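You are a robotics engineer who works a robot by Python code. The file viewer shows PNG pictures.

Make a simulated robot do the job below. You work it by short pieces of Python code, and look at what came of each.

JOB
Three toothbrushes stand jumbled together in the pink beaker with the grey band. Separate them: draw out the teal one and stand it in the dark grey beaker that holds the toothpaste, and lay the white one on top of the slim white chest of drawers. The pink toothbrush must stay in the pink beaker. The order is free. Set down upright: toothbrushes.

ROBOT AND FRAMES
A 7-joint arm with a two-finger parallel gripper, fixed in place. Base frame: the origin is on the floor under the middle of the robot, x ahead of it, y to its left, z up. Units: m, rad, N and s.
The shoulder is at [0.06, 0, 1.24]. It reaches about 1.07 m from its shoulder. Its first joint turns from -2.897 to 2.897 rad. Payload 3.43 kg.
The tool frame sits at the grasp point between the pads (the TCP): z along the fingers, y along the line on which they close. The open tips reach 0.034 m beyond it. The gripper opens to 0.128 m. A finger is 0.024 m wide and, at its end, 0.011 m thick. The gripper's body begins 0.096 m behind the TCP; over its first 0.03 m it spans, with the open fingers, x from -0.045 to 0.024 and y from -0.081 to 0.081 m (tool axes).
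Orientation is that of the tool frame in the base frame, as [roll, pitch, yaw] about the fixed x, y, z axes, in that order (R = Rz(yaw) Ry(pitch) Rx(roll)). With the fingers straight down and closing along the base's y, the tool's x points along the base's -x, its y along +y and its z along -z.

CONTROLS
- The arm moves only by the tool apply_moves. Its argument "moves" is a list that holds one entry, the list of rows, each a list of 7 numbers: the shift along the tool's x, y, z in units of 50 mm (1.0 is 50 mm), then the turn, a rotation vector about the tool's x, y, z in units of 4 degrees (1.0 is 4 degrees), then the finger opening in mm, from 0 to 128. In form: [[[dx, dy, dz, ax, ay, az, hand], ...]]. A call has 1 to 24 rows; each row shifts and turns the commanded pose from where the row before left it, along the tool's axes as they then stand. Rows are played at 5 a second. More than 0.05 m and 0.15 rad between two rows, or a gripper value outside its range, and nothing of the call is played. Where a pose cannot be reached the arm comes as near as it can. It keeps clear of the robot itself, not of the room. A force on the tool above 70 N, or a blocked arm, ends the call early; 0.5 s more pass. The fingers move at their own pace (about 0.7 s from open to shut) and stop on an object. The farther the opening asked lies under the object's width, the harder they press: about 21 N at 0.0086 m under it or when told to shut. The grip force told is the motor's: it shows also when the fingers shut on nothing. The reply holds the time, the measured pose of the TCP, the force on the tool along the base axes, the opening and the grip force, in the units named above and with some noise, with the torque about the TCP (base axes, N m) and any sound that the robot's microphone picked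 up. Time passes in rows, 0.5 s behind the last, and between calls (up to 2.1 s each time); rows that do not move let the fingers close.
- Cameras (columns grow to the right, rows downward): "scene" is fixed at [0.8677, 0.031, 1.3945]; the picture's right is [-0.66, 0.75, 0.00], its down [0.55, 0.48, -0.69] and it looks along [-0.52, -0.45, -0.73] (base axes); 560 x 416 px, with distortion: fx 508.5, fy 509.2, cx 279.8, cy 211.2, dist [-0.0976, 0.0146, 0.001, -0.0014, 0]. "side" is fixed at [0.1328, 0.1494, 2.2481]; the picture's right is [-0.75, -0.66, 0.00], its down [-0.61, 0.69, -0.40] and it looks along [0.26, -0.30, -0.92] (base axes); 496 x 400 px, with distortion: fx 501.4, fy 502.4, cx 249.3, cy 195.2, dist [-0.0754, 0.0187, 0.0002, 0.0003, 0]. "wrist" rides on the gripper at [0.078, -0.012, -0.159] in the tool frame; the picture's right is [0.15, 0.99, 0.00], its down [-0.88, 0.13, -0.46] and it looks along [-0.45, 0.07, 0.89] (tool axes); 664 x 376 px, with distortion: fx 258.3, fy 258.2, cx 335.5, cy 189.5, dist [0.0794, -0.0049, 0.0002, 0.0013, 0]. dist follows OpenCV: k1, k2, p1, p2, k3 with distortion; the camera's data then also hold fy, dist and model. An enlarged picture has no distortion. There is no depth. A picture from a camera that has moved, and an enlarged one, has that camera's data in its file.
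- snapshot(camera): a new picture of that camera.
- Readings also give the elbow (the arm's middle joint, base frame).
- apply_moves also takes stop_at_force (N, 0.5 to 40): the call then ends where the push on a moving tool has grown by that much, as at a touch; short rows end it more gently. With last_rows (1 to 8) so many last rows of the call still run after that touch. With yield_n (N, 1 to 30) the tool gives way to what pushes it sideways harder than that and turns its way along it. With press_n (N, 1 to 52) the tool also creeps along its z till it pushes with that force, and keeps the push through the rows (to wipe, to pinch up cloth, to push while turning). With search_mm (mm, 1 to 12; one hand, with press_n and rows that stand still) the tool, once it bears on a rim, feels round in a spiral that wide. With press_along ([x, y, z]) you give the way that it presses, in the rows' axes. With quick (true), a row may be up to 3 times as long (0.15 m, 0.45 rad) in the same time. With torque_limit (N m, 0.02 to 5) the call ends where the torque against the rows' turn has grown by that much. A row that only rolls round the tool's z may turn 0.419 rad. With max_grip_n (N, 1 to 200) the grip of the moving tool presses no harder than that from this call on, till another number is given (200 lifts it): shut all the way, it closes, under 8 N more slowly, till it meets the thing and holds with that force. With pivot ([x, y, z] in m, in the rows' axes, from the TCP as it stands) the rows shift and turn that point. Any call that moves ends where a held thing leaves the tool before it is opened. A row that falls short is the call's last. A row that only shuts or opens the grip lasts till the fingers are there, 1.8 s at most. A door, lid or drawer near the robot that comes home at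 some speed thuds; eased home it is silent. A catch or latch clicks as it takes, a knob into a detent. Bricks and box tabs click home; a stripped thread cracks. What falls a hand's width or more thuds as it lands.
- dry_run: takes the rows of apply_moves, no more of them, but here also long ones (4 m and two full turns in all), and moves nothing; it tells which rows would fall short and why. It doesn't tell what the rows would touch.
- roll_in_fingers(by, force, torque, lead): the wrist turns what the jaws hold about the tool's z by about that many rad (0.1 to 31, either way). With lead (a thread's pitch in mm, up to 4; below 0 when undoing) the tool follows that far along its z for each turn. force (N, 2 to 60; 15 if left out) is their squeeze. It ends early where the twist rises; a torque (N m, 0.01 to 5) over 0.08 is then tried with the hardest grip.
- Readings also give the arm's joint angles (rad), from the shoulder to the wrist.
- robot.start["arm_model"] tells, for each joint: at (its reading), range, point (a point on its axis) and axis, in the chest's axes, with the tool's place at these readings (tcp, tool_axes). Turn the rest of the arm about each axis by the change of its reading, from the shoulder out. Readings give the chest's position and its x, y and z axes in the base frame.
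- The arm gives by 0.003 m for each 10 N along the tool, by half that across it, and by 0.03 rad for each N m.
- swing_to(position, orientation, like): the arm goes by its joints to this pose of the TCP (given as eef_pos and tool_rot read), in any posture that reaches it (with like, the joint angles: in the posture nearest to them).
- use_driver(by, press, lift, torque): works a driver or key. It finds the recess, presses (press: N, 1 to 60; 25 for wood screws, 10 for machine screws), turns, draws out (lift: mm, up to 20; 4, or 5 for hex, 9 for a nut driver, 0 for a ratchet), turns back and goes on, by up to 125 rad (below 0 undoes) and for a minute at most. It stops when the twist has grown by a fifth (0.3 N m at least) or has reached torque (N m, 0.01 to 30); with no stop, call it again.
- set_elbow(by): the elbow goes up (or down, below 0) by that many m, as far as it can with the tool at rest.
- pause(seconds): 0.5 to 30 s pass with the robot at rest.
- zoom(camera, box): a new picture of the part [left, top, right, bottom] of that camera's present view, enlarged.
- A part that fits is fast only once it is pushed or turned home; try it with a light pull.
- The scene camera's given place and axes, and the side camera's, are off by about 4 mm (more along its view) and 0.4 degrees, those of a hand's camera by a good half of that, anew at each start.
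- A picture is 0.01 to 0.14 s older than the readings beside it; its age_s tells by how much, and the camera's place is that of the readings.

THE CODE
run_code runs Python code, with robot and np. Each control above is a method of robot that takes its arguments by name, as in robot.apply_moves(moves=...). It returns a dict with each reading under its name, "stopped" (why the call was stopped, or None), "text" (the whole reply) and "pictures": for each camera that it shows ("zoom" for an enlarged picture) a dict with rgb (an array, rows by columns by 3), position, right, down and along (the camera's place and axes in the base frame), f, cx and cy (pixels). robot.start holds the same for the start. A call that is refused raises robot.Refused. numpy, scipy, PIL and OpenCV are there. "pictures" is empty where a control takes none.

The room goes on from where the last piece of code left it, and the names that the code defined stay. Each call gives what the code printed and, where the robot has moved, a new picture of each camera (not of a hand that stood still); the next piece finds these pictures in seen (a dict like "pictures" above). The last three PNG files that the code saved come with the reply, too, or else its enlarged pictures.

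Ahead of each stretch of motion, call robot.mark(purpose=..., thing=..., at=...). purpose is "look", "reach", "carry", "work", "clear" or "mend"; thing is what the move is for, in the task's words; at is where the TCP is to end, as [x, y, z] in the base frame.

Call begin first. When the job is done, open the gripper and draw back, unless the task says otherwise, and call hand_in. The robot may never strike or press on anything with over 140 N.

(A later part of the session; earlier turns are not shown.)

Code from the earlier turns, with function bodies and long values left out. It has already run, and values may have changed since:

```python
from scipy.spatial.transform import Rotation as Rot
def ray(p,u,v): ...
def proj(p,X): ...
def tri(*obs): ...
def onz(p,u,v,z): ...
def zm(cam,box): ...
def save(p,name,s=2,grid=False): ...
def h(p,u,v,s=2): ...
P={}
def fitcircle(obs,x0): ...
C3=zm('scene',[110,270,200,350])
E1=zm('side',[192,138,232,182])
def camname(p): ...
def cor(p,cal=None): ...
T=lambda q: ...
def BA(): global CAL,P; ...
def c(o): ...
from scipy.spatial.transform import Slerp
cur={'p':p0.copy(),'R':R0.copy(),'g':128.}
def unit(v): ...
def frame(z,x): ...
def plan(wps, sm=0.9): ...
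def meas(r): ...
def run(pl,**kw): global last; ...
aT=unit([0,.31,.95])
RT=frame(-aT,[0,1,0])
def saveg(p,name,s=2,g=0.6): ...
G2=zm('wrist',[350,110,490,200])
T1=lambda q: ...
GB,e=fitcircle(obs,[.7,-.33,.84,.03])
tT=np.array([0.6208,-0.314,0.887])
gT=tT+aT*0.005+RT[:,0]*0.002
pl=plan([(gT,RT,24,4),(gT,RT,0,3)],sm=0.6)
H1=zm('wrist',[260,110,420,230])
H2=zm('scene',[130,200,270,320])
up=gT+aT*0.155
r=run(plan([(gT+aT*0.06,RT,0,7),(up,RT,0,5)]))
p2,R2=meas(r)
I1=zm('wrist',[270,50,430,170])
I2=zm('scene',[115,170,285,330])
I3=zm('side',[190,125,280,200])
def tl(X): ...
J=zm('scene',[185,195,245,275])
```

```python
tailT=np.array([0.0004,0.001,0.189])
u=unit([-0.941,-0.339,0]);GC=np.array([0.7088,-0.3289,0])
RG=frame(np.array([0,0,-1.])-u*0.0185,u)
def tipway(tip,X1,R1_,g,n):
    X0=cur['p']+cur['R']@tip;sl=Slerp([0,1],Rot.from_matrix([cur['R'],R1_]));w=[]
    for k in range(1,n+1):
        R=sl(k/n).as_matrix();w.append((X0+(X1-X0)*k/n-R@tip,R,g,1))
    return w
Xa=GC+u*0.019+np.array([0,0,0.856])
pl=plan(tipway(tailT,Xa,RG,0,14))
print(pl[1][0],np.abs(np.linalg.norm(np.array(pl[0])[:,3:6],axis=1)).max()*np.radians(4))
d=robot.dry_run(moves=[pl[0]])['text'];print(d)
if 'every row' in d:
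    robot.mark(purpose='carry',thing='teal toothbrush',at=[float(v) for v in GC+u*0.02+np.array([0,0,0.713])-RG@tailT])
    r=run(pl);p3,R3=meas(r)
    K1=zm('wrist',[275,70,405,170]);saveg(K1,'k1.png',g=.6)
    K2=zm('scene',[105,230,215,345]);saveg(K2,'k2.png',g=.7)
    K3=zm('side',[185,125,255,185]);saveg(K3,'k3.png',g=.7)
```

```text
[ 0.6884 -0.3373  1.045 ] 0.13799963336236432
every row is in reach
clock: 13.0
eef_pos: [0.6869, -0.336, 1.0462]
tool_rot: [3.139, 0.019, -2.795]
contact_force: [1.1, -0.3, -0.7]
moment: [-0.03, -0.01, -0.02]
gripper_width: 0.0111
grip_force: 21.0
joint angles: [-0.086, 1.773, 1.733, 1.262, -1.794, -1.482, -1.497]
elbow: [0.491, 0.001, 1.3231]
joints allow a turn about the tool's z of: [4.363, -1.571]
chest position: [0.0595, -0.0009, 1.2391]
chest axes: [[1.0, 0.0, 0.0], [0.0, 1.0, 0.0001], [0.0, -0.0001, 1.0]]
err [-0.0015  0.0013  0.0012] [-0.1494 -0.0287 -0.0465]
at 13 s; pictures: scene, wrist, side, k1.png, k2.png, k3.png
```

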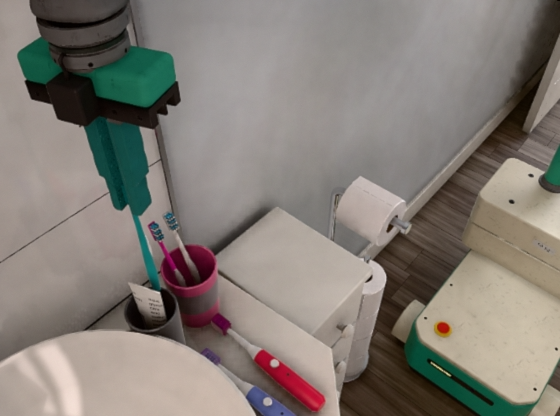

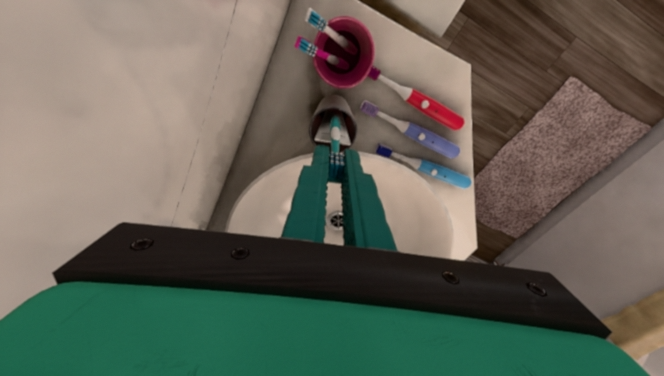

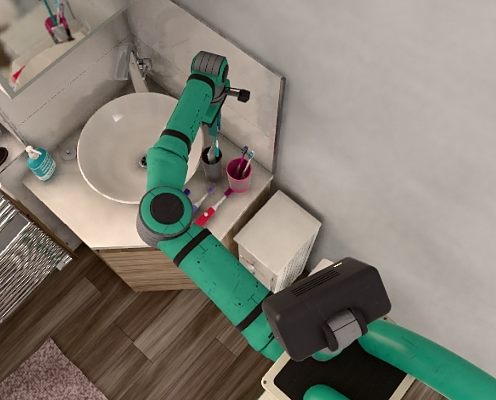

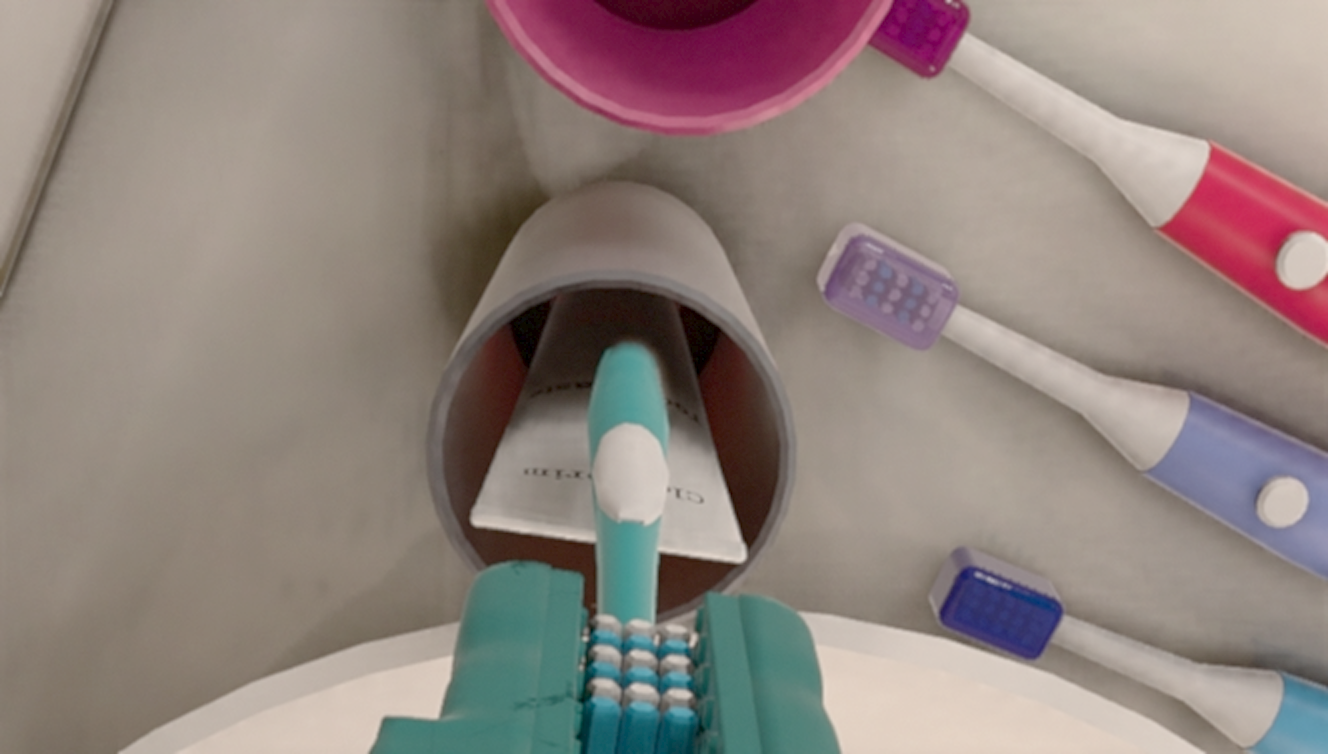

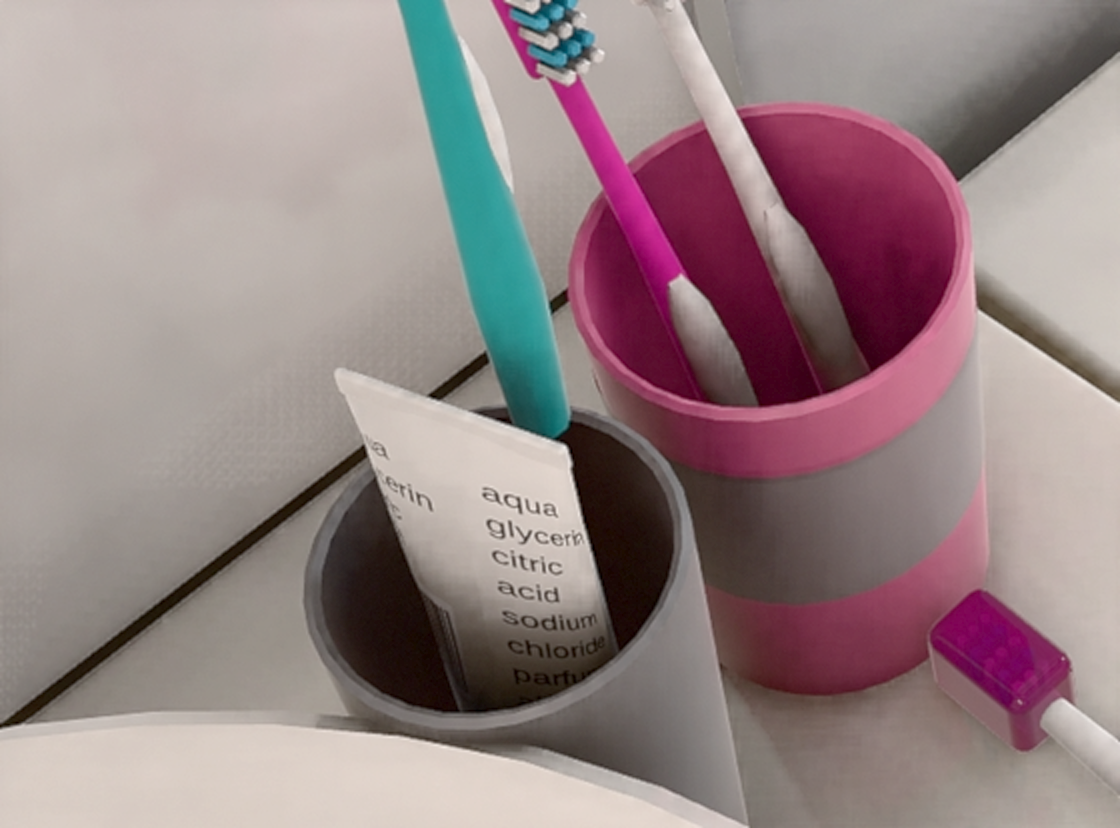

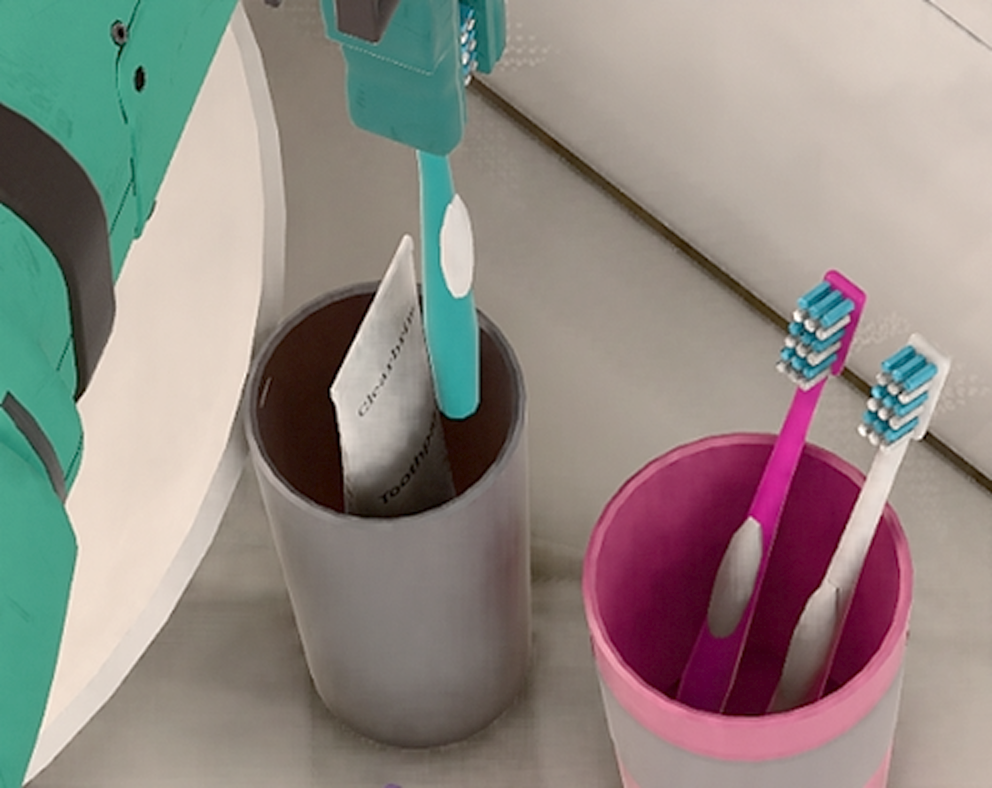

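```python
X,e=tri(c(h(K2,541,422)),c(h(K3,459,407)));v=np.array([-0.339,0.941,0]);print(X,e,(X-GC)@u,(X-GC)@v)
X=p3+R3@tailT;print(X,(X-GC)@u,(X-GC)@v)
L1=zm('wrist',[270,0,410,92]);saveg(L1,'l1.png',g=.55)
```

```text
[ 0.6898 -0.3358  0.8583] [0.0008, 0.0008] 0.020259947115959687 -7.521239670818957e-05
[ 0.6894 -0.3335  0.8572] 0.019820590503203443 0.0022358958186150953
at 13 s; pictures: l1.png
```

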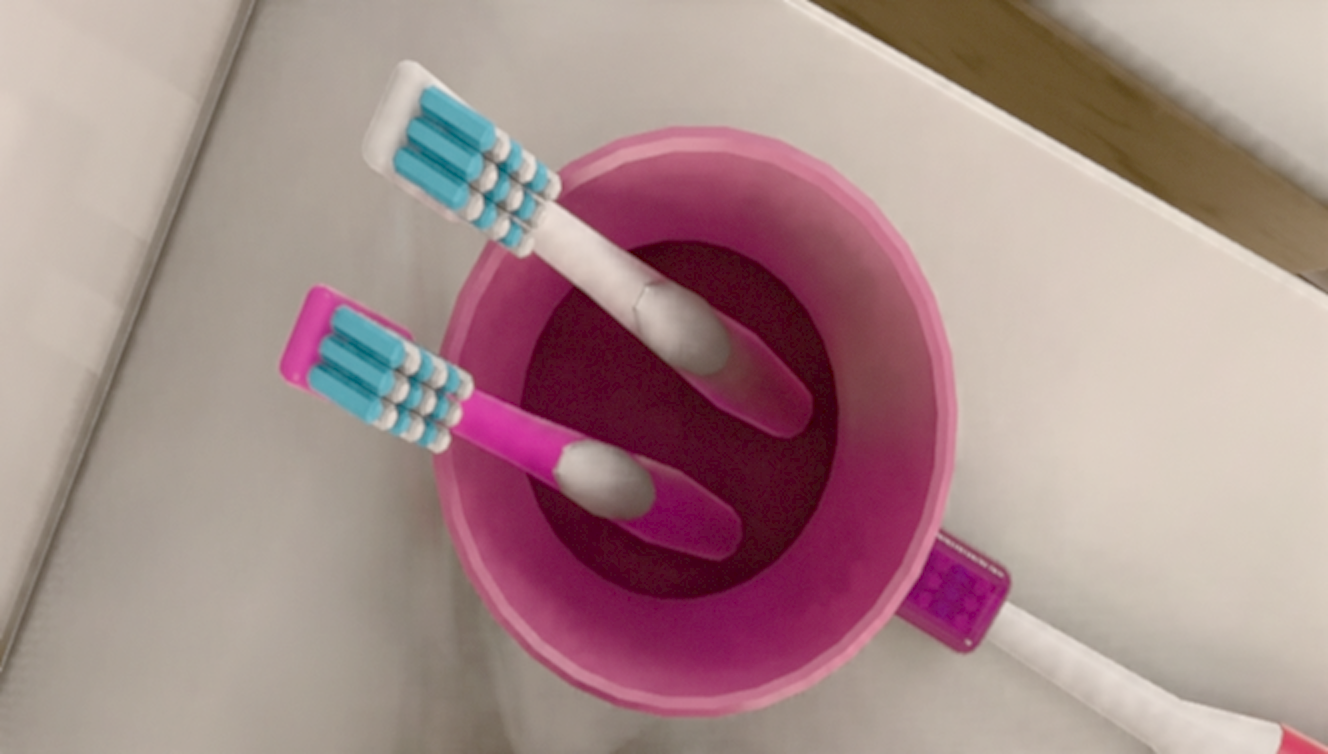

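```python
pa=cur['p'].copy()
pl=plan([(pa+[0,0,-0.136]-u*0.0003,RG,0,14),(pa+[0,0,-0.147]-u*0.0003,RG,0,6)],sm=0)
r=run(pl,stop_at_force=3.0);p4,R4=meas(r)
X=p4+R4@tailT;print(X,(X-GC)@u,(X-GC)@v)
K1=zm('wrist',[255,90,425,220]);saveg(K1,'k1.png',g=.6)
K2=zm('scene',[105,230,215,345]);saveg(K2,'k2.png',g=.7)
K3=zm('side',[185,125,255,185]);saveg(K3,'k3.png',g=.7)
```

```text
clock: 20.0
eef_pos: [0.6871, -0.3355, 0.8995]
tool_rot: [3.139, 0.021, -2.798]
contact_force: [-0.1, 0.4, 0.5]
moment: [0.04, 0.0, -0.02]
gripper_width: 0.0111
grip_force: 21.1
joint angles: [-0.066, 1.599, 1.847, 1.246, -1.667, -1.319, -1.511]
elbow: [0.4962, -0.009, 1.2408]
joints allow a turn about the tool's z of: [4.363, -1.396]
chest position: [0.0595, -0.0009, 1.2391]
chest axes: [[1.0, 0.0, 0.0], [0.0, 1.0, 0.0], [0.0, 0.0, 1.0]]
err [-0.0015  0.0017  0.0015] [-0.1461 -0.1435  0.1252]
[ 0.69   -0.3329  0.7105] 0.01908056597275975 0.002628191089633086
at 20 s; pictures: scene, wrist, side, k1.png, k2.png, k3.png
```

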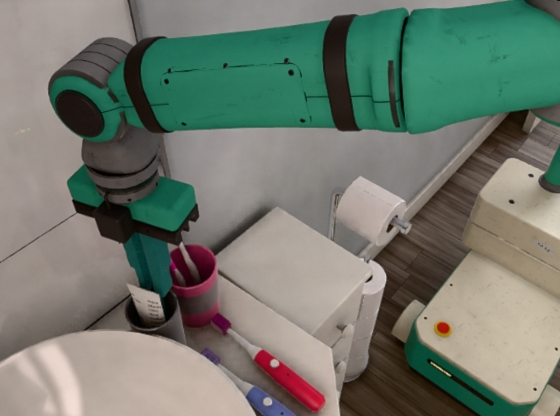

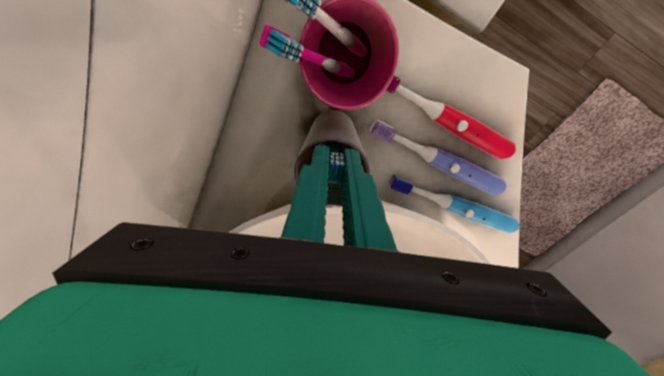

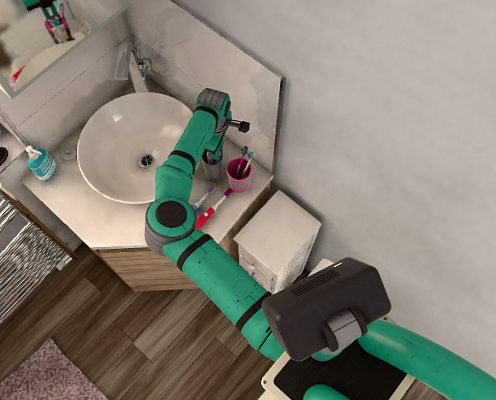

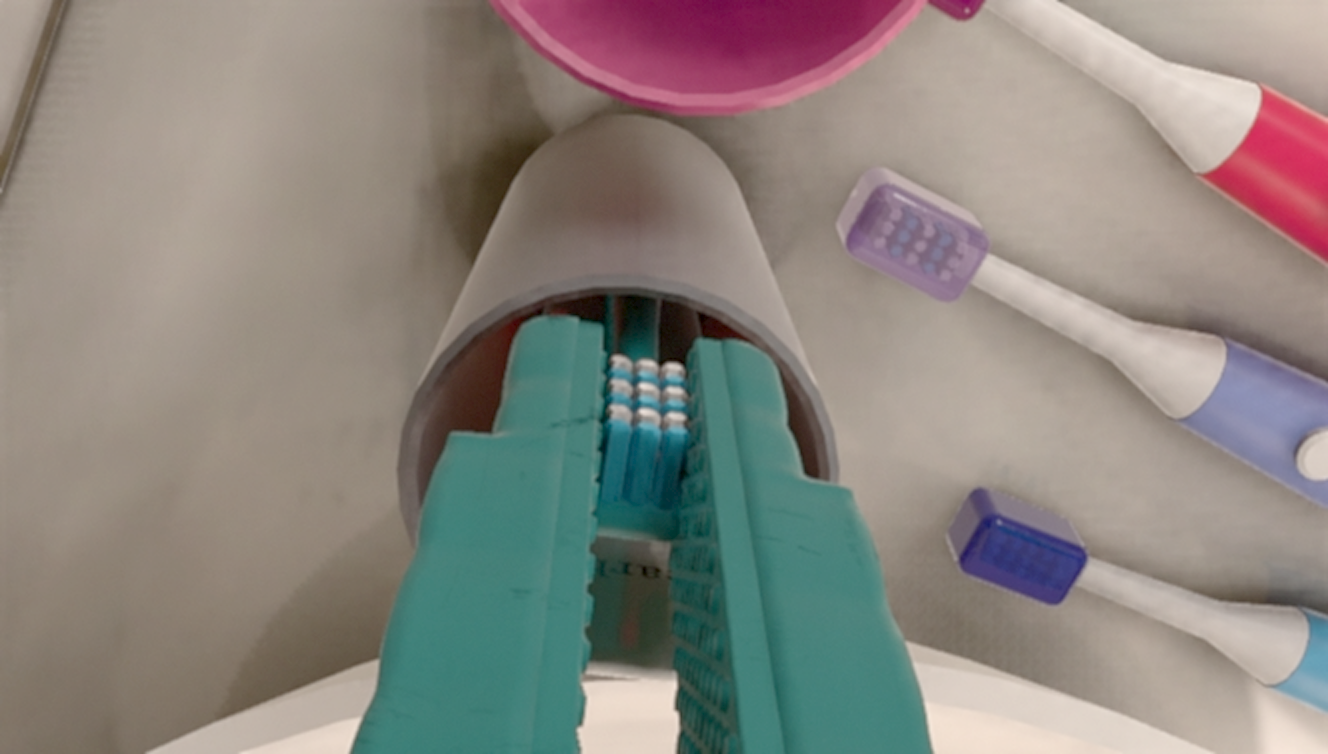

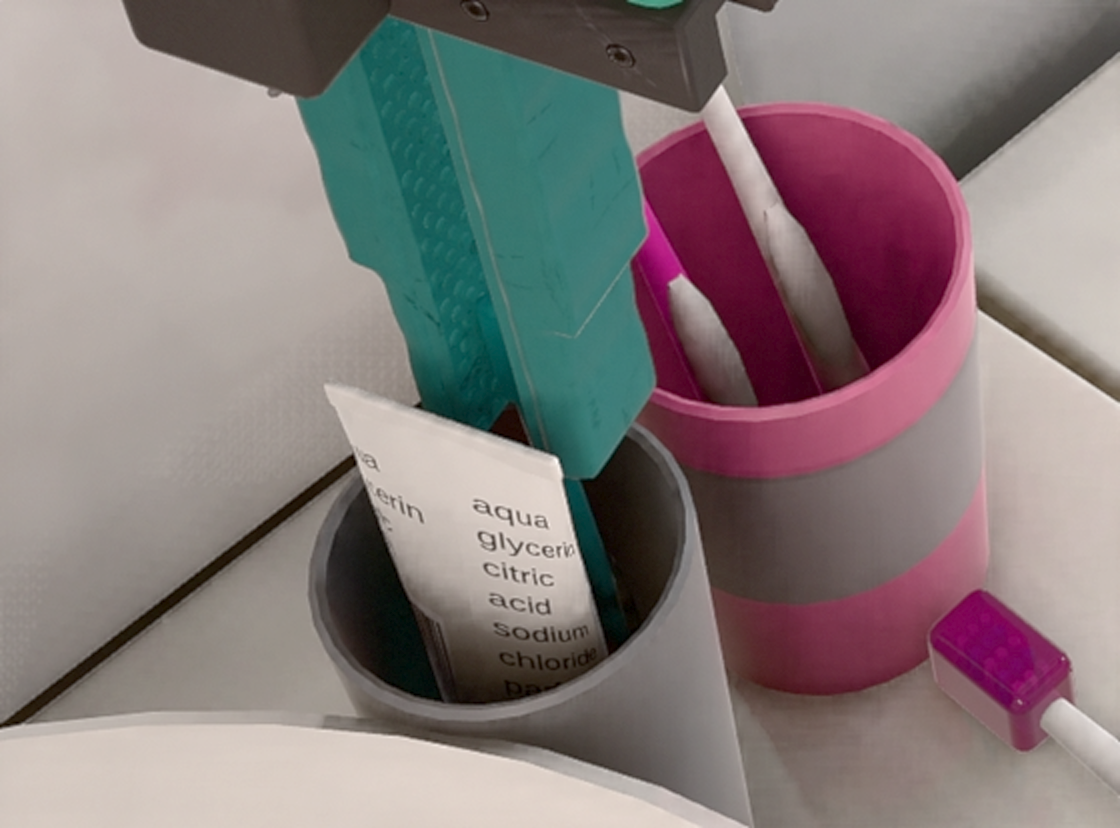

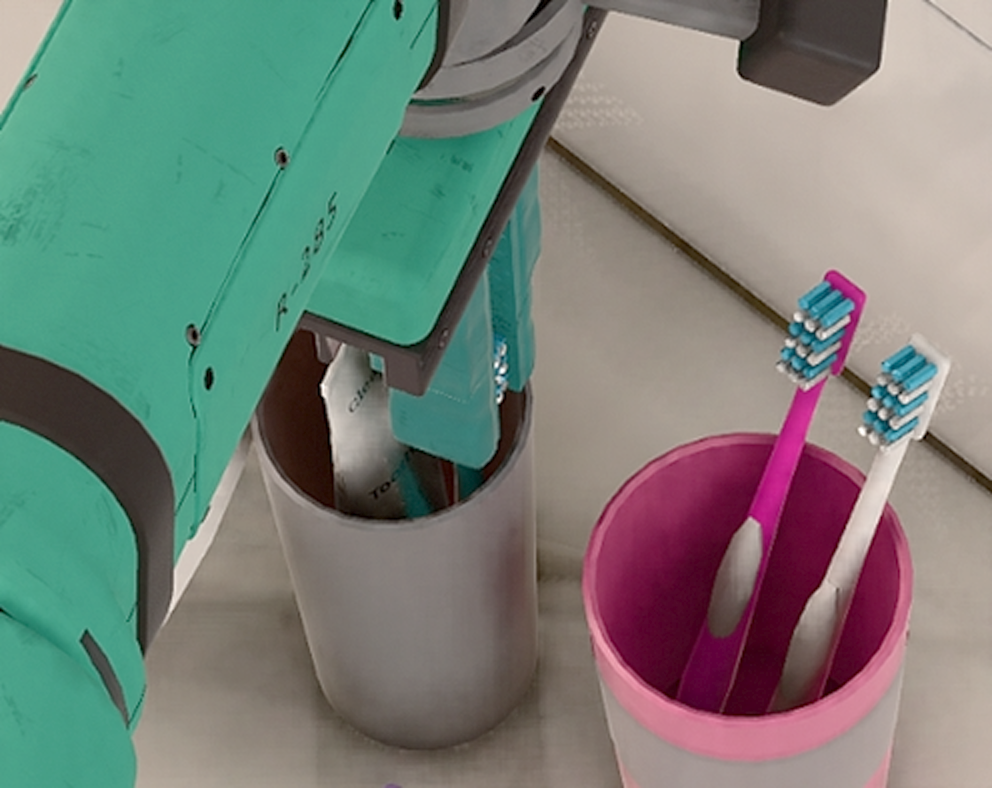

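```python
cur['p']=cur['p']+np.array([-0.0013,0.0017,0.0009])
pa=cur['p'].copy();pb=pa+np.array([0,0,0.055])
robot.mark(purpose='clear',thing='teal toothbrush',at=[float(v) for v in pb])
r=run(plan([(pa,RG,24,2),(pa,RG,24,2),(pb,RG,24,4)],sm=0.6))
M1=zm('wrist',[255,0,455,190]);saveg(M1,'m1.png',g=.6)
M2=zm('scene',[105,200,245,345]);saveg(M2,'m2.png',g=.7)
M3=zm('side',[192,130,268,190]);saveg(M3,'m3.png',g=.7)
```

```text
clock: 22.4
eef_pos: [0.6876, -0.337, 0.9538]
tool_rot: [3.141, 0.022, -2.792]
contact_force: [0.3, -0.2, -0.6]
moment: [-0.02, 0.02, -0.02]
gripper_width: 0.0224
grip_force: 0.0
joint angles: [-0.077, 1.665, 1.801, 1.265, -1.71, -1.381, -1.517]
elbow: [0.4954, -0.0076, 1.2719]
joints allow a turn about the tool's z of: [4.363, -1.745]
chest position: [0.0594, -0.0009, 1.2391]
chest axes: [[1.0, 0.0, 0.0], [0.0, 1.0, 0.0], [0.0, 0.0, 1.0]]
err [ 0.0003 -0.0015 -0.0001] [-0.0384 -0.2006 -0.2184]
at 22 s; pictures: scene, wrist, side, m1.png, m2.png, m3.png
```

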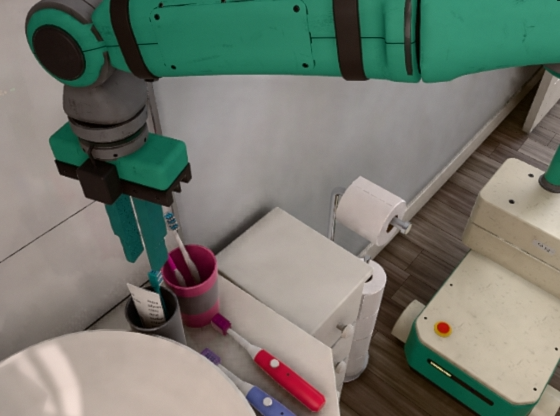

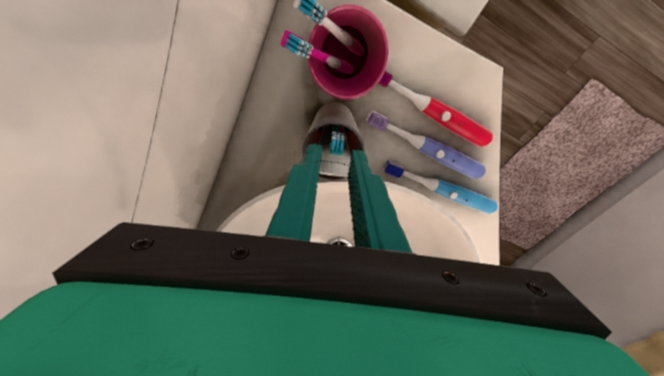

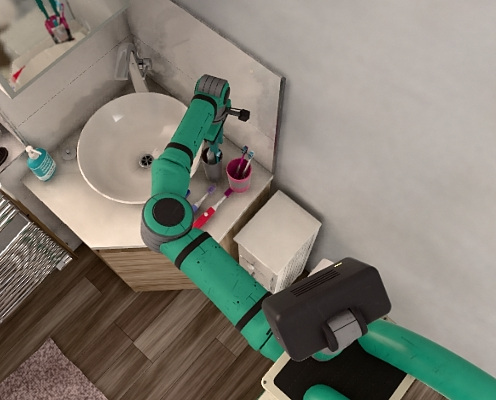

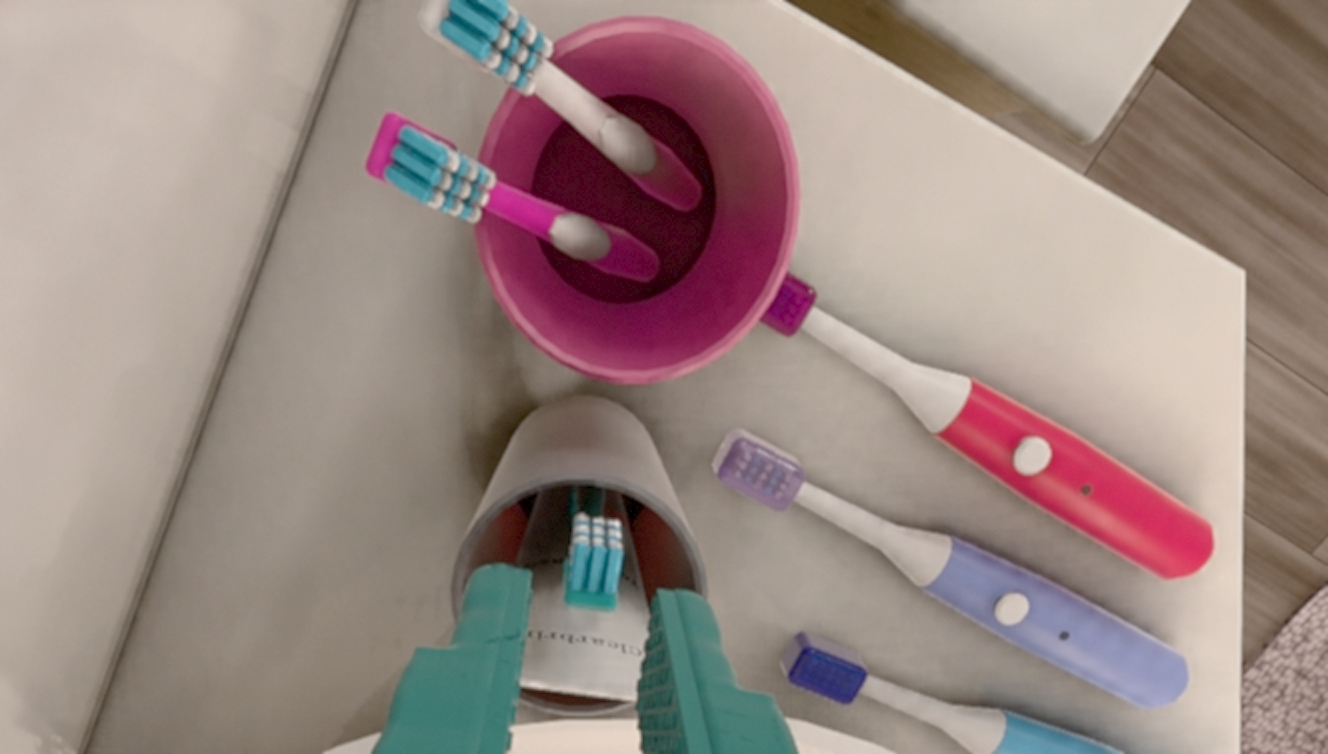

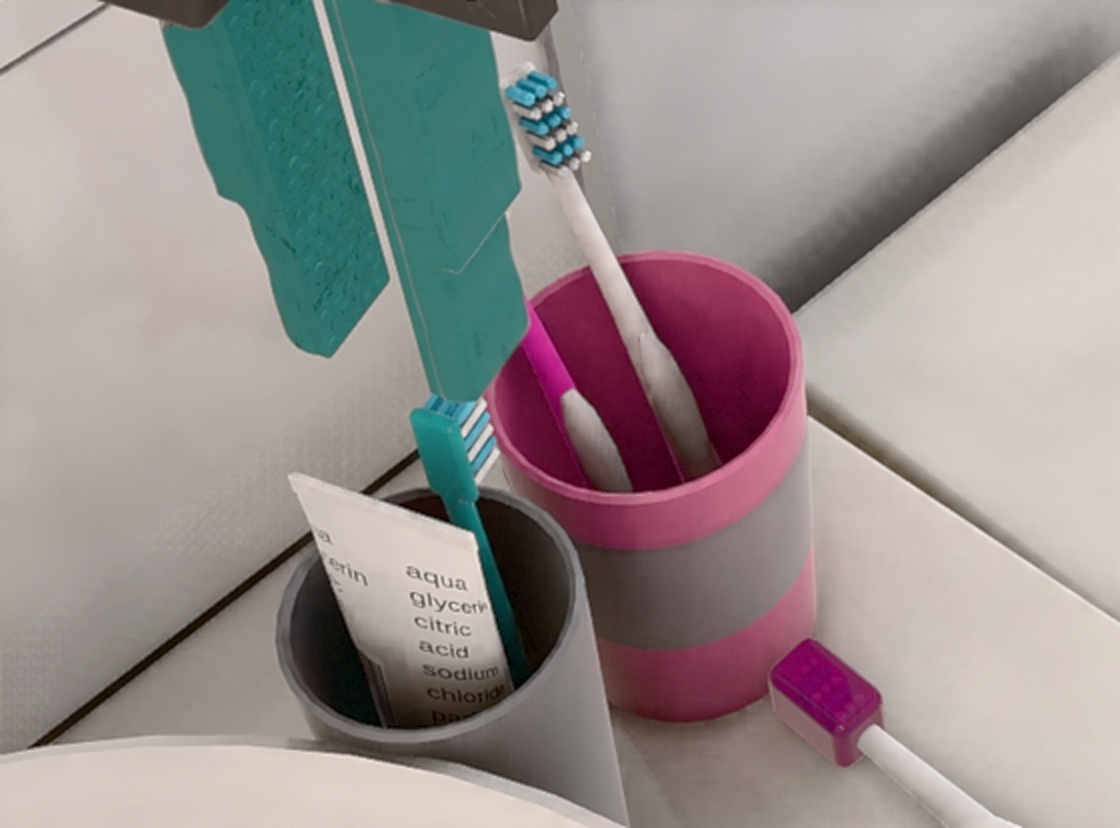

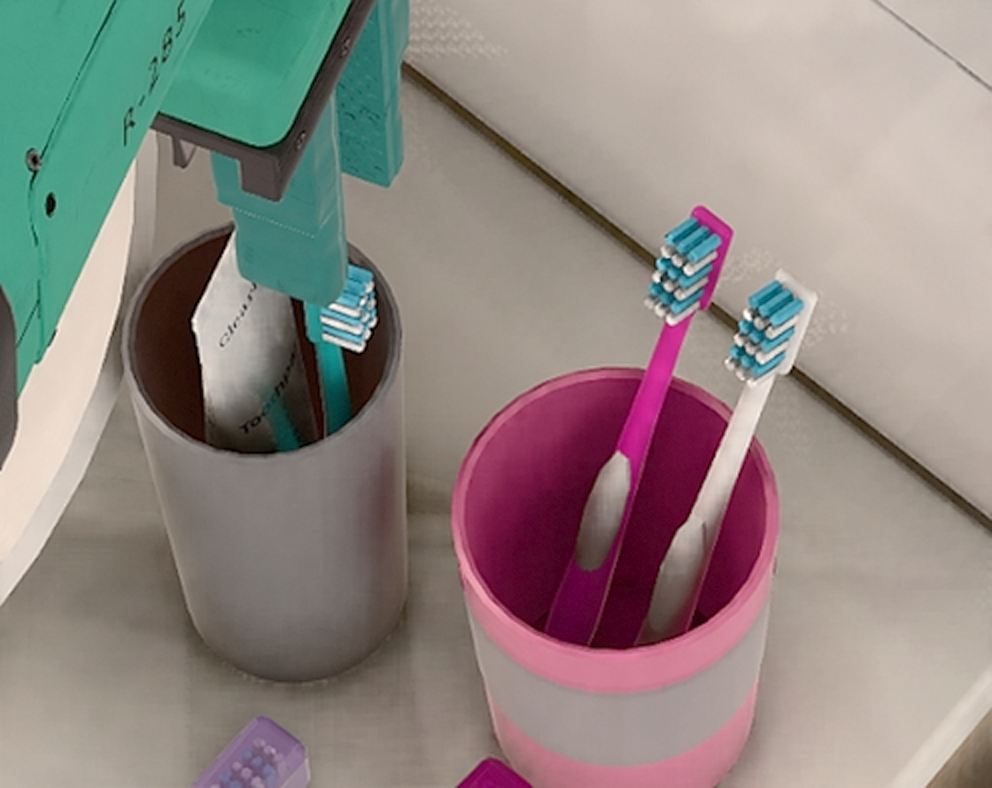

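```python
print('wtop',tri(c(h(I2,389,224)),c(h(M3,796,284)),c(h(L1,395,115))))
print('wgrip',tri(c(h(M2,647,333)),c(h(M3,698,518)),c(h(L1,640,300))))
print('wtail',onz(*c(h(L1,793,413)),0.714),onz(*c(h(M1,690,196)),0.714))
print('ptop',tri(c(h(I2,312,276)),c(h(M3,714,220)),c(h(L1,308,335))))
print('pgrip',tri(c(h(M2,570,391)),c(h(M3,620,455)),c(h(L1,560,460))))
print('teal br',tri(c(h(M2,494,449)),c(h(M3,356,347)),c(h(M1,614,523))))
wT=np.array([0.6077,-0.4116,0.882]);wB=np.array([0.6098,-0.3375,0.713]);aW=unit(wT-wB);nW=unit(np.array([0,1.,0])-aW*aW[1]);print(aW,nW,np.linalg.norm(wT-wB))
al=np.radians(86);RW=frame(-np.cos(al)*aW-np.sin(al)*nW,-aW)
tip=np.array([0,0,.034]);neck=wT-aW*0.045
tipG=neck+RW[:,2]*0.006;tipPre=neck-RW[:,2]*0.025
def boxpts(lo,hi,n=5):
    return np.stack(np.meshgrid(*[np.linspace(a,b,max(2,int((b-a)/0.008)+1)) for a,b in zip(lo,hi)]),-1).reshape(-1,3)
def handpts(g):
    w=g/2000
    return {'fing':np.r_[boxpts((-.012,w,0),(.012,w+.011,.034)),boxpts((-.012,-w-.011,0),(.012,-w,.034)),boxpts((-.012,w,-.096),(.012,w+.017,0)),boxpts((-.012,-w-.017,-.096),(.012,-w,0))],
     'body':np.r_[boxpts((-.024,-.075,-.15),(.024,.075,-.096)),boxpts((-.045,-.02,-.15),(-.024,.02,-.096))],'cam':boxpts((.02,-.035,-.2),(.115,.012,-.145)),'wrist':boxpts((-.05,-.05,-.30),(.05,.05,-.2))}
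def seg(a,b,n=30): return np.linspace(a,b,n)
def ring(x,y,z,r,n=80): t=np.linspace(0,6.283,n);return np.c_[x+r*np.cos(t),y+r*np.sin(t),z+0*t]
OB={'teal':np.r_[seg([.690,-.335,.84],[.690,-.335,.896]),seg([.677,-.34,.865],[.677,-.34,.896])],'paste':seg([.718,-.35,.891],[.703,-.308,.891]),'grey':ring(.708,-.329,.844,.034),'pinkb':ring(.621,-.361,.82,.04),'pink':seg([.6335,-.411,.883],[.633,-.338,.713]),'white':seg(wT,wB),'basin':ring(.916,-.208,.845,.21,200)}
from scipy.spatial import cKDTree
def poses(rows):
    p=cur['p'].copy();R=cur['R'].copy();o=[]
    for r in rows:
        p=p+R@np.array(r[:3])*.05;R=R@Rot.from_rotvec(np.array(r[3:6])*np.radians(4)).as_matrix();o.append((p,R,r[6]))
    return o
def clear(pl,extra=None):
    m={}
    for i,(p,R,g) in enumerate(poses(pl[0])):
        H=handpts(max(g,6))
        if extra is not None:H['held']=extra
        for k,q in H.items():
            X=p+q@R.T;t=cKDTree(X)
            ds={n:t.query(o)[0].min() for n,o in OB.items()};ds['wall']=X[:,1].min()+0.46
            s=X[(X[:,0]>.53)&(X[:,1]<-.0)];ds['counter']=s[:,2].min()-.74 if len(s) else 1
            for n,d in ds.items():
                if d<m.get(n,(9,))[0]:m[n]=(round(float(d),4),k,i)
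    a=np.array(pl[0]);print(m,'rows',len(a),'max step',np.linalg.norm(a[:,:3],axis=1).max()*.05,np.linalg.norm(a[:,3:6],axis=1).max()*np.radians(4))
def curve(tip,ctrl,R1_,g1,n,nrot=None,r0=0):
    # Bezier path of a point riding with the tool, turning on the way
    from math import comb
    C=np.array([cur['p']+cur['R']@tip]+[np.array(x,float) for x in ctrl]);m=len(C)-1
    sl=Slerp([0,1],Rot.from_matrix([cur['R'],R1_]));w=[];nrot=nrot or n
    for k in range(1,n+1):
        t=k/n;X=sum(comb(m,i)*t**i*(1-t)**(m-i)*C[i] for i in range(m+1));R=sl(np.clip((k-r0)/(nrot-r0),0,1)).as_matrix()
        w.append((X-R@tip,R,g1 if k>2 else cur['g'],1))
    return w
pl=plan(curve(tip,[[.625,-.32,.92],tipPre-RW[:,2]*0.05,tipPre],RW,14,18,16))
clear(pl);print(robot.dry_run(moves=[pl[0]])['text'])
```

```text
wtop (array([ 0.6077, -0.4092,  0.8835]), [0.0009, 0.0014, 0.0016])
wgrip (array([ 0.6083, -0.3745,  0.8117]), [0.0003, 0.0013, 0.0013])
wtail [ 0.6095 -0.3393  0.714 ] [ 0.6093 -0.3401  0.714 ]
ptop (array([ 0.6336, -0.409 ,  0.884 ]), [0.0012, 0.0015, 0.0018])
pgrip (array([ 0.6336, -0.3749,  0.8119]), [0.0004, 0.0009, 0.0008])
teal br (array([ 0.6789, -0.3341,  0.8705]), [0.0007, 0.0002, 0.0005])
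[-0.0114 -0.4015  0.9158] [-0.005   0.9158  0.4015] 0.18454327405787513
{'teal': (0.024, 'fing', 2), 'paste': (0.0317, 'fing', 0), 'grey': (0.0445, 'fing', 19), 'pinkb': (0.0233, 'fing', 19), 'pink': (0.0246, 'fing', 19), 'white': (0.0251, 'fing', 19), 'basin': (0.0544, 'body', 19), 'wall': (0.0472, 'body', 0), 'counter': (0.0933, 'cam', 19)} rows 20 max step 0.011650782214095197 0.13203844650128058
every row is in reach
at 22 s; pictures: scene, wrist, side
```

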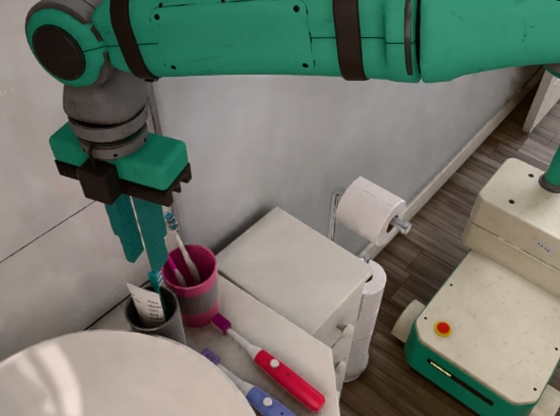

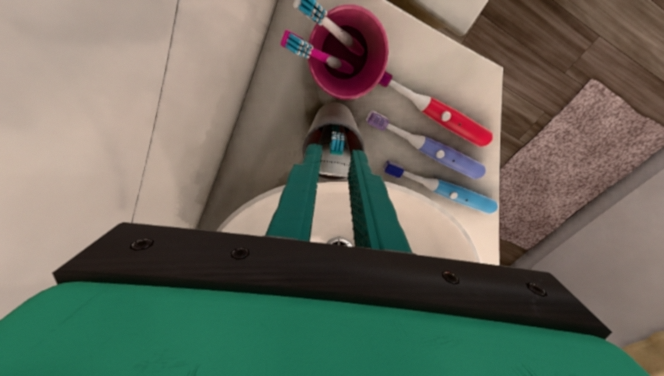

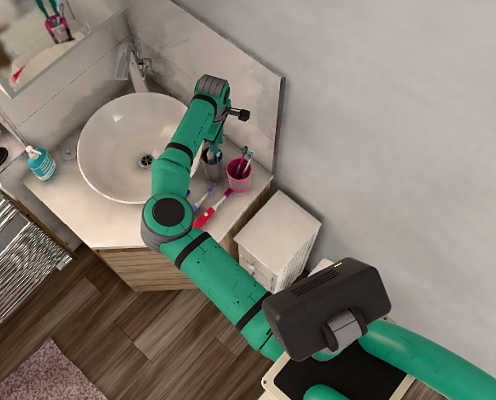

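```python
robot.mark(purpose='reach',thing='white toothbrush',at=[float(v) for v in tipG-RW@tip])
r=run(pl);p5,R5=meas(r)
N1=zm('wrist',[275,100,405,200]);saveg(N1,'n1.png',g=.7)
N2=zm('scene',[130,195,250,300]);saveg(N2,'n2.png',g=.7)
N3=zm('side',[205,135,270,190]);saveg(N3,'n3.png',g=.7)
```

```text
clock: 26.8
eef_pos: [0.6069, -0.3415, 0.8679]
tool_rot: [3.113, 1.082, 1.55]
contact_force: [-0.6, -0.1, -0.4]
moment: [0.0, 0.0, -0.02]
gripper_width: 0.0137
grip_force: 0.0
joint angles: [-0.339, 1.693, 2.382, 1.663, -0.876, 0.414, -0.56]
elbow: [0.4763, 0.1196, 1.2645]
joints allow a turn about the tool's z of: [5.236, -2.618]
chest position: [0.0595, -0.0008, 1.2391]
chest axes: [[1.0, 0.0, 0.0], [0.0, 1.0, 0.0], [0.0, 0.0, 1.0]]
err [-0.001  -0.0002 -0.0003] [-0.2522  0.3256 -0.0684]
at 27 s; pictures: scene, wrist, side, n1.png, n2.png, n3.png
```

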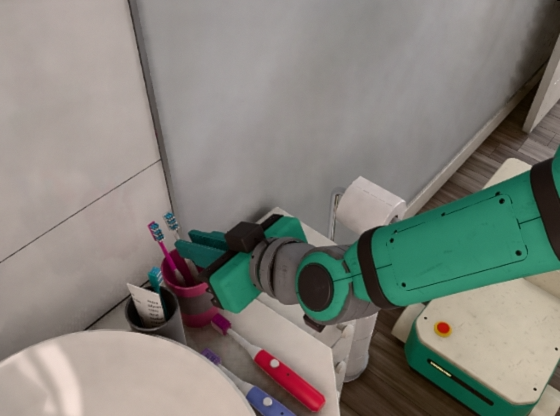

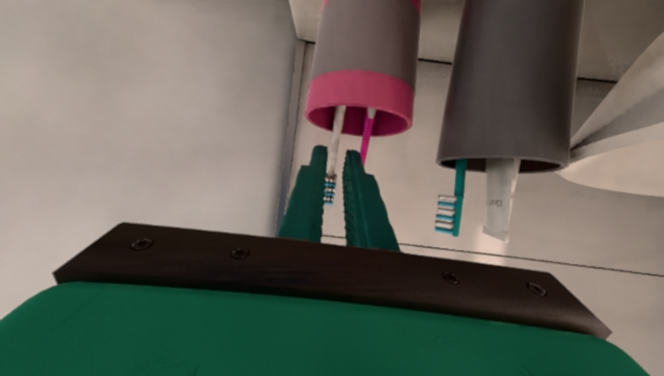

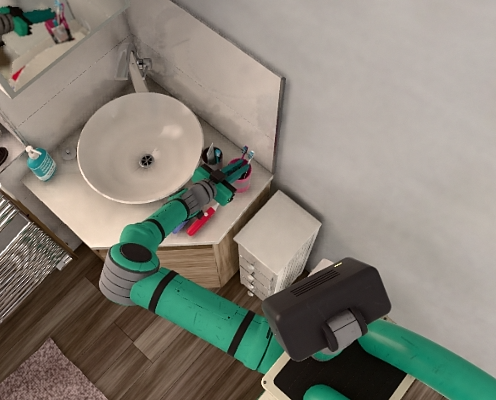

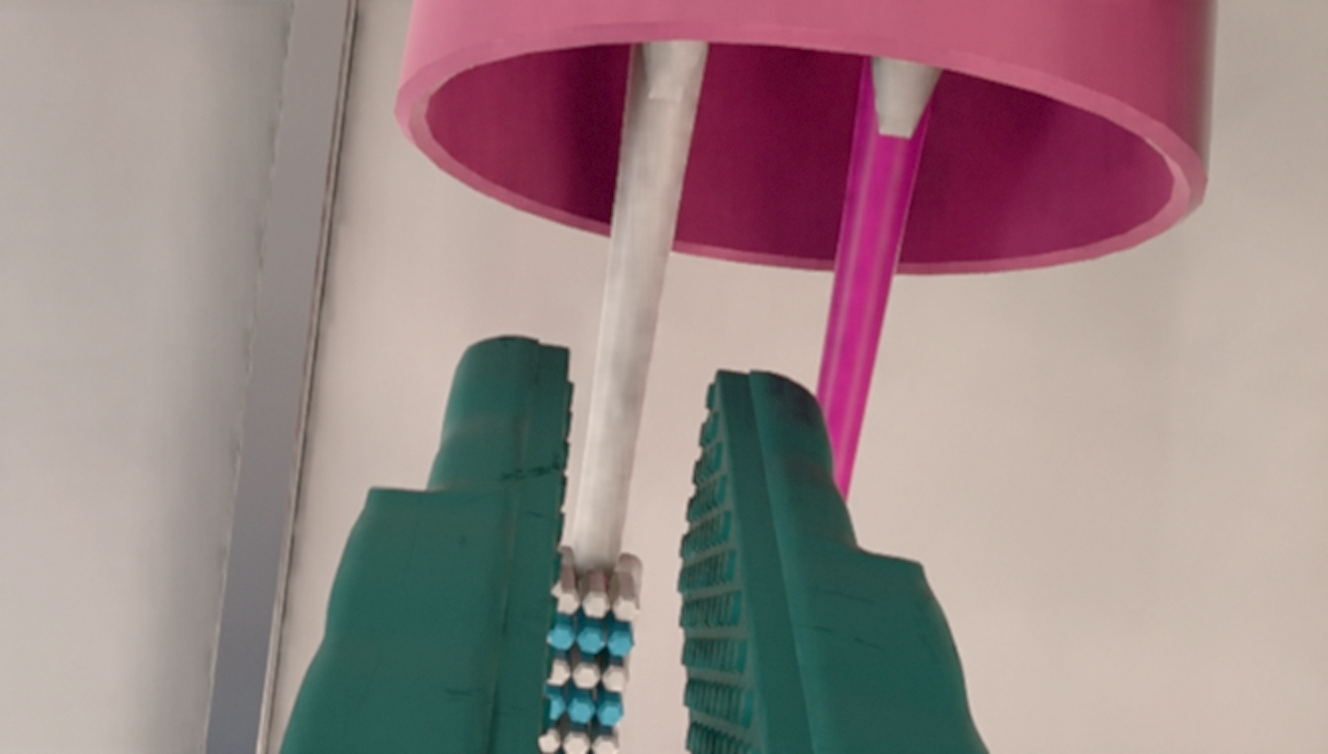

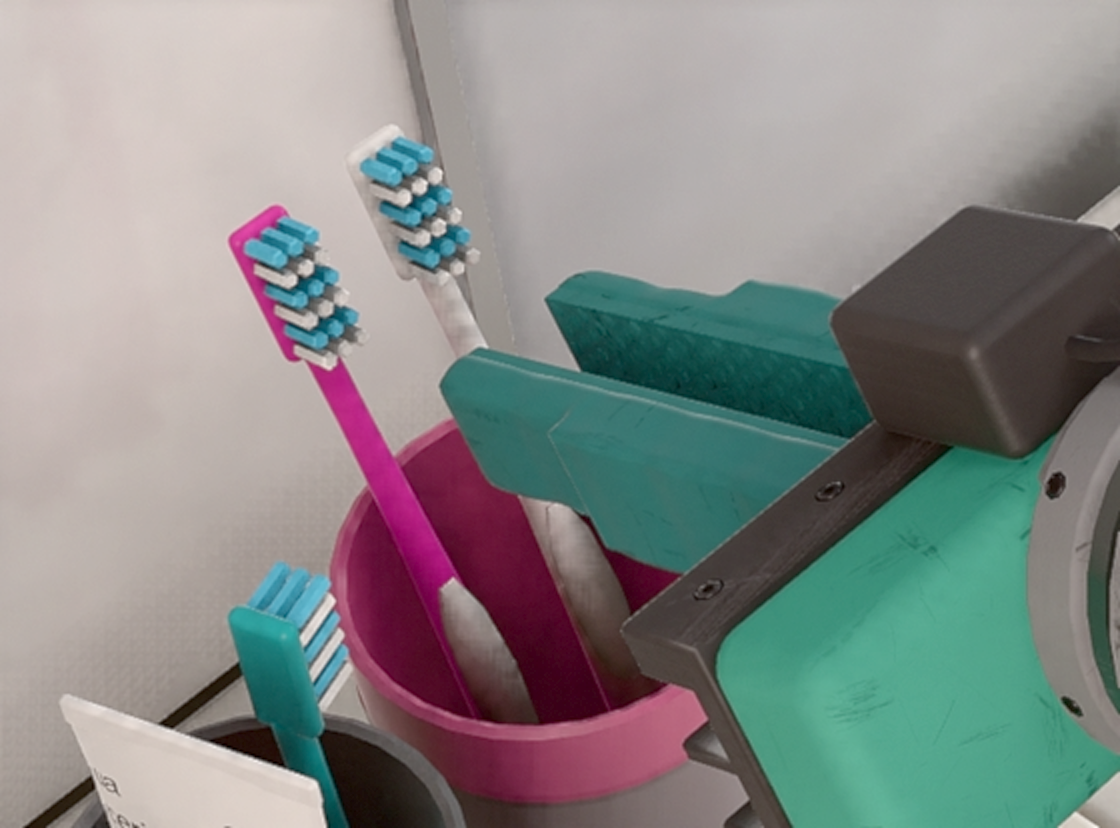

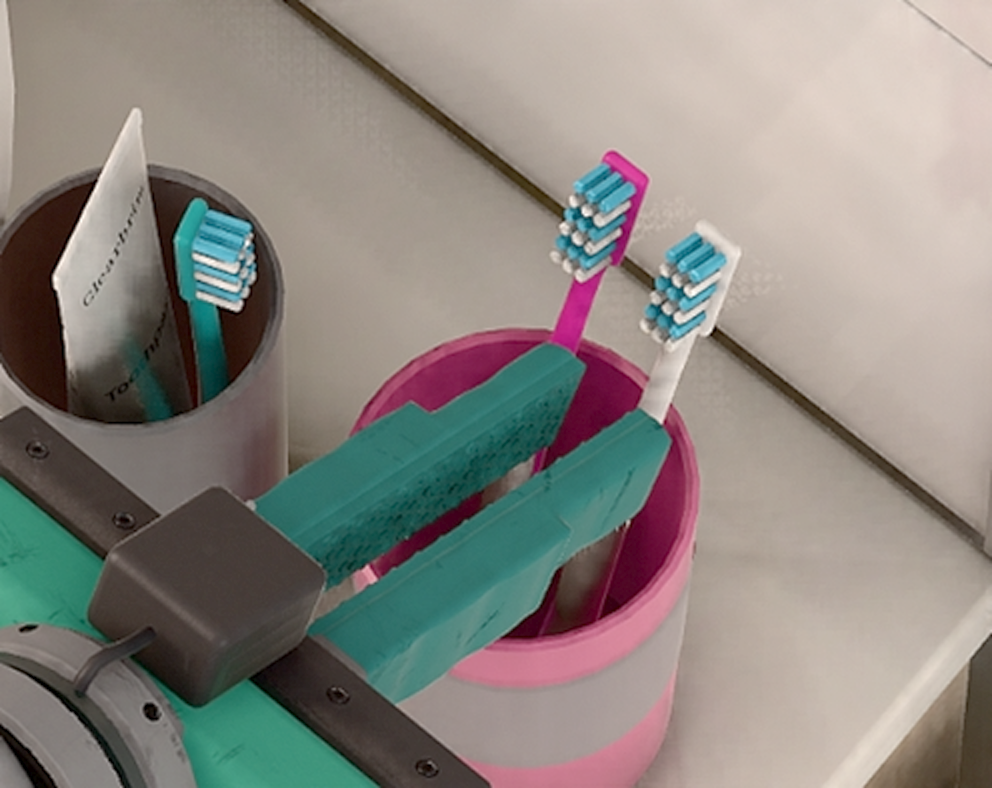

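```python
def tl(X): return cur['R'].T@(X-cur['p'])
for n,o in [('tip +y inner',[h(N2,476,348),h(N3,585,364)]),('tip -y inner',[h(N2,545,299),h(N3,640,407)]),
 ('white br mid',[h(N2,457,268),h(N3,660,335)]),('white br mid3',[h(N2,457,268),h(N3,660,335),h(N1,596,603)]),
 ('white top',[h(N2,374,144),h(N3,719,238)]),('white grip',[h(N2,553,504),h(N1,665,98),h(M3,698,518)]),('pink grip',[h(N2,450,581),h(N1,896,135),h(M3,620,455)])]:
    X,e=tri(*[c(q) for q in o]);print(n,X,e,tl(X))
for n,q,z in [('wneck L',(588,420),.059),('wneck R',(641,425),.059),('pneck L',(818,395),.059),('fL',(569,350),.034),('fR',(717,371),.034)]:
    o,d=ray(*c(h(N1,*q)));o=tl(o);d=cur['R'].T@d;print(n,o+d*(z-o[2])/d[2])
print(tl(wT),tl(neck))
```

```text
tip +y inner [ 0.6165 -0.3779  0.8598] [0.0002, 0.0002] [-0.0095  0.0085  0.0364]
tip -y inner [ 0.6006 -0.3779  0.8595] [0.0, 0.0] [-0.0094 -0.0073  0.0365]
white br mid [ 0.6078 -0.3926  0.8628] [0.0, 0.0] [-0.0191 -0.0001  0.0479]
white br mid3 [ 0.6076 -0.3916  0.865 ] [0.0011, 0.0006, 0.0009] [-0.0206 -0.0003  0.0461]
white top [ 0.6074 -0.4113  0.8816] [0.0001, 0.0001] [-0.0444 -0.0003  0.0557]
white grip [ 0.608  -0.3757  0.8114] [0.0012, 0.001, 0.0006] [ 0.0343 -0.0005  0.0569]
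pink grip [ 0.6331 -0.3756  0.8123] [0.0008, 0.0008, 0.0003] [0.0338 0.0246 0.0565]
wneck L [-0.0043 -0.0042  0.059 ]
wneck R [-0.004  0.002  0.059]
pneck L [0.0025 0.0217 0.059 ]
fL [ 0.0116 -0.0079  0.034 ]
fR [0.0116 0.0072 0.034 ]
[-0.0449 -0.      0.0559] [0.    0.    0.059]
at 27 s; pictures: none, as the robot has not moved
```

```python
gW=cur['p']+RW@np.array([-0.0005,-0.0005,0.029])
r=run(plan([(gW,RW,14,4),(gW,RW,14,2),(gW,RW,0,2)],sm=0.6));p6,R6=meas(r)
O1=zm('wrist',[275,100,405,200]);saveg(O1,'o1.png',g=.7)
O2=zm('scene',[130,195,230,285]);saveg(O2,'o2.png',g=.7)
O3=zm('side',[215,135,270,180]);saveg(O3,'o3.png',g=.7)
```

```text
clock: 29.3
eef_pos: [0.6078, -0.3677, 0.8547]
tool_rot: [3.115, 1.083, 1.551]
contact_force: [-0.1, 0.2, 0.8]
mean force: [-0.15, 0.29, 0.26]
moment: [0.01, 0.0, 0.03]
gripper_width: 0.0053
grip_force: 20.4
joint angles: [-0.298, 1.651, 2.363, 1.621, -0.878, 0.386, -0.562]
elbow: [0.4837, 0.0994, 1.2442]
joints allow a turn about the tool's z of: [5.236, -2.618]
chest position: [0.0595, -0.0008, 1.2391]
chest axes: [[1.0, 0.0, 0.0], [0.0, 1.0, 0.0], [0.0, 0.0, 1.0]]
err [ 0.0003 -0.0005 -0.0005] [-0.1883  0.2689 -0.0969]
at 29 s; pictures: scene, wrist, side, o1.png, o2.png, o3.png
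```

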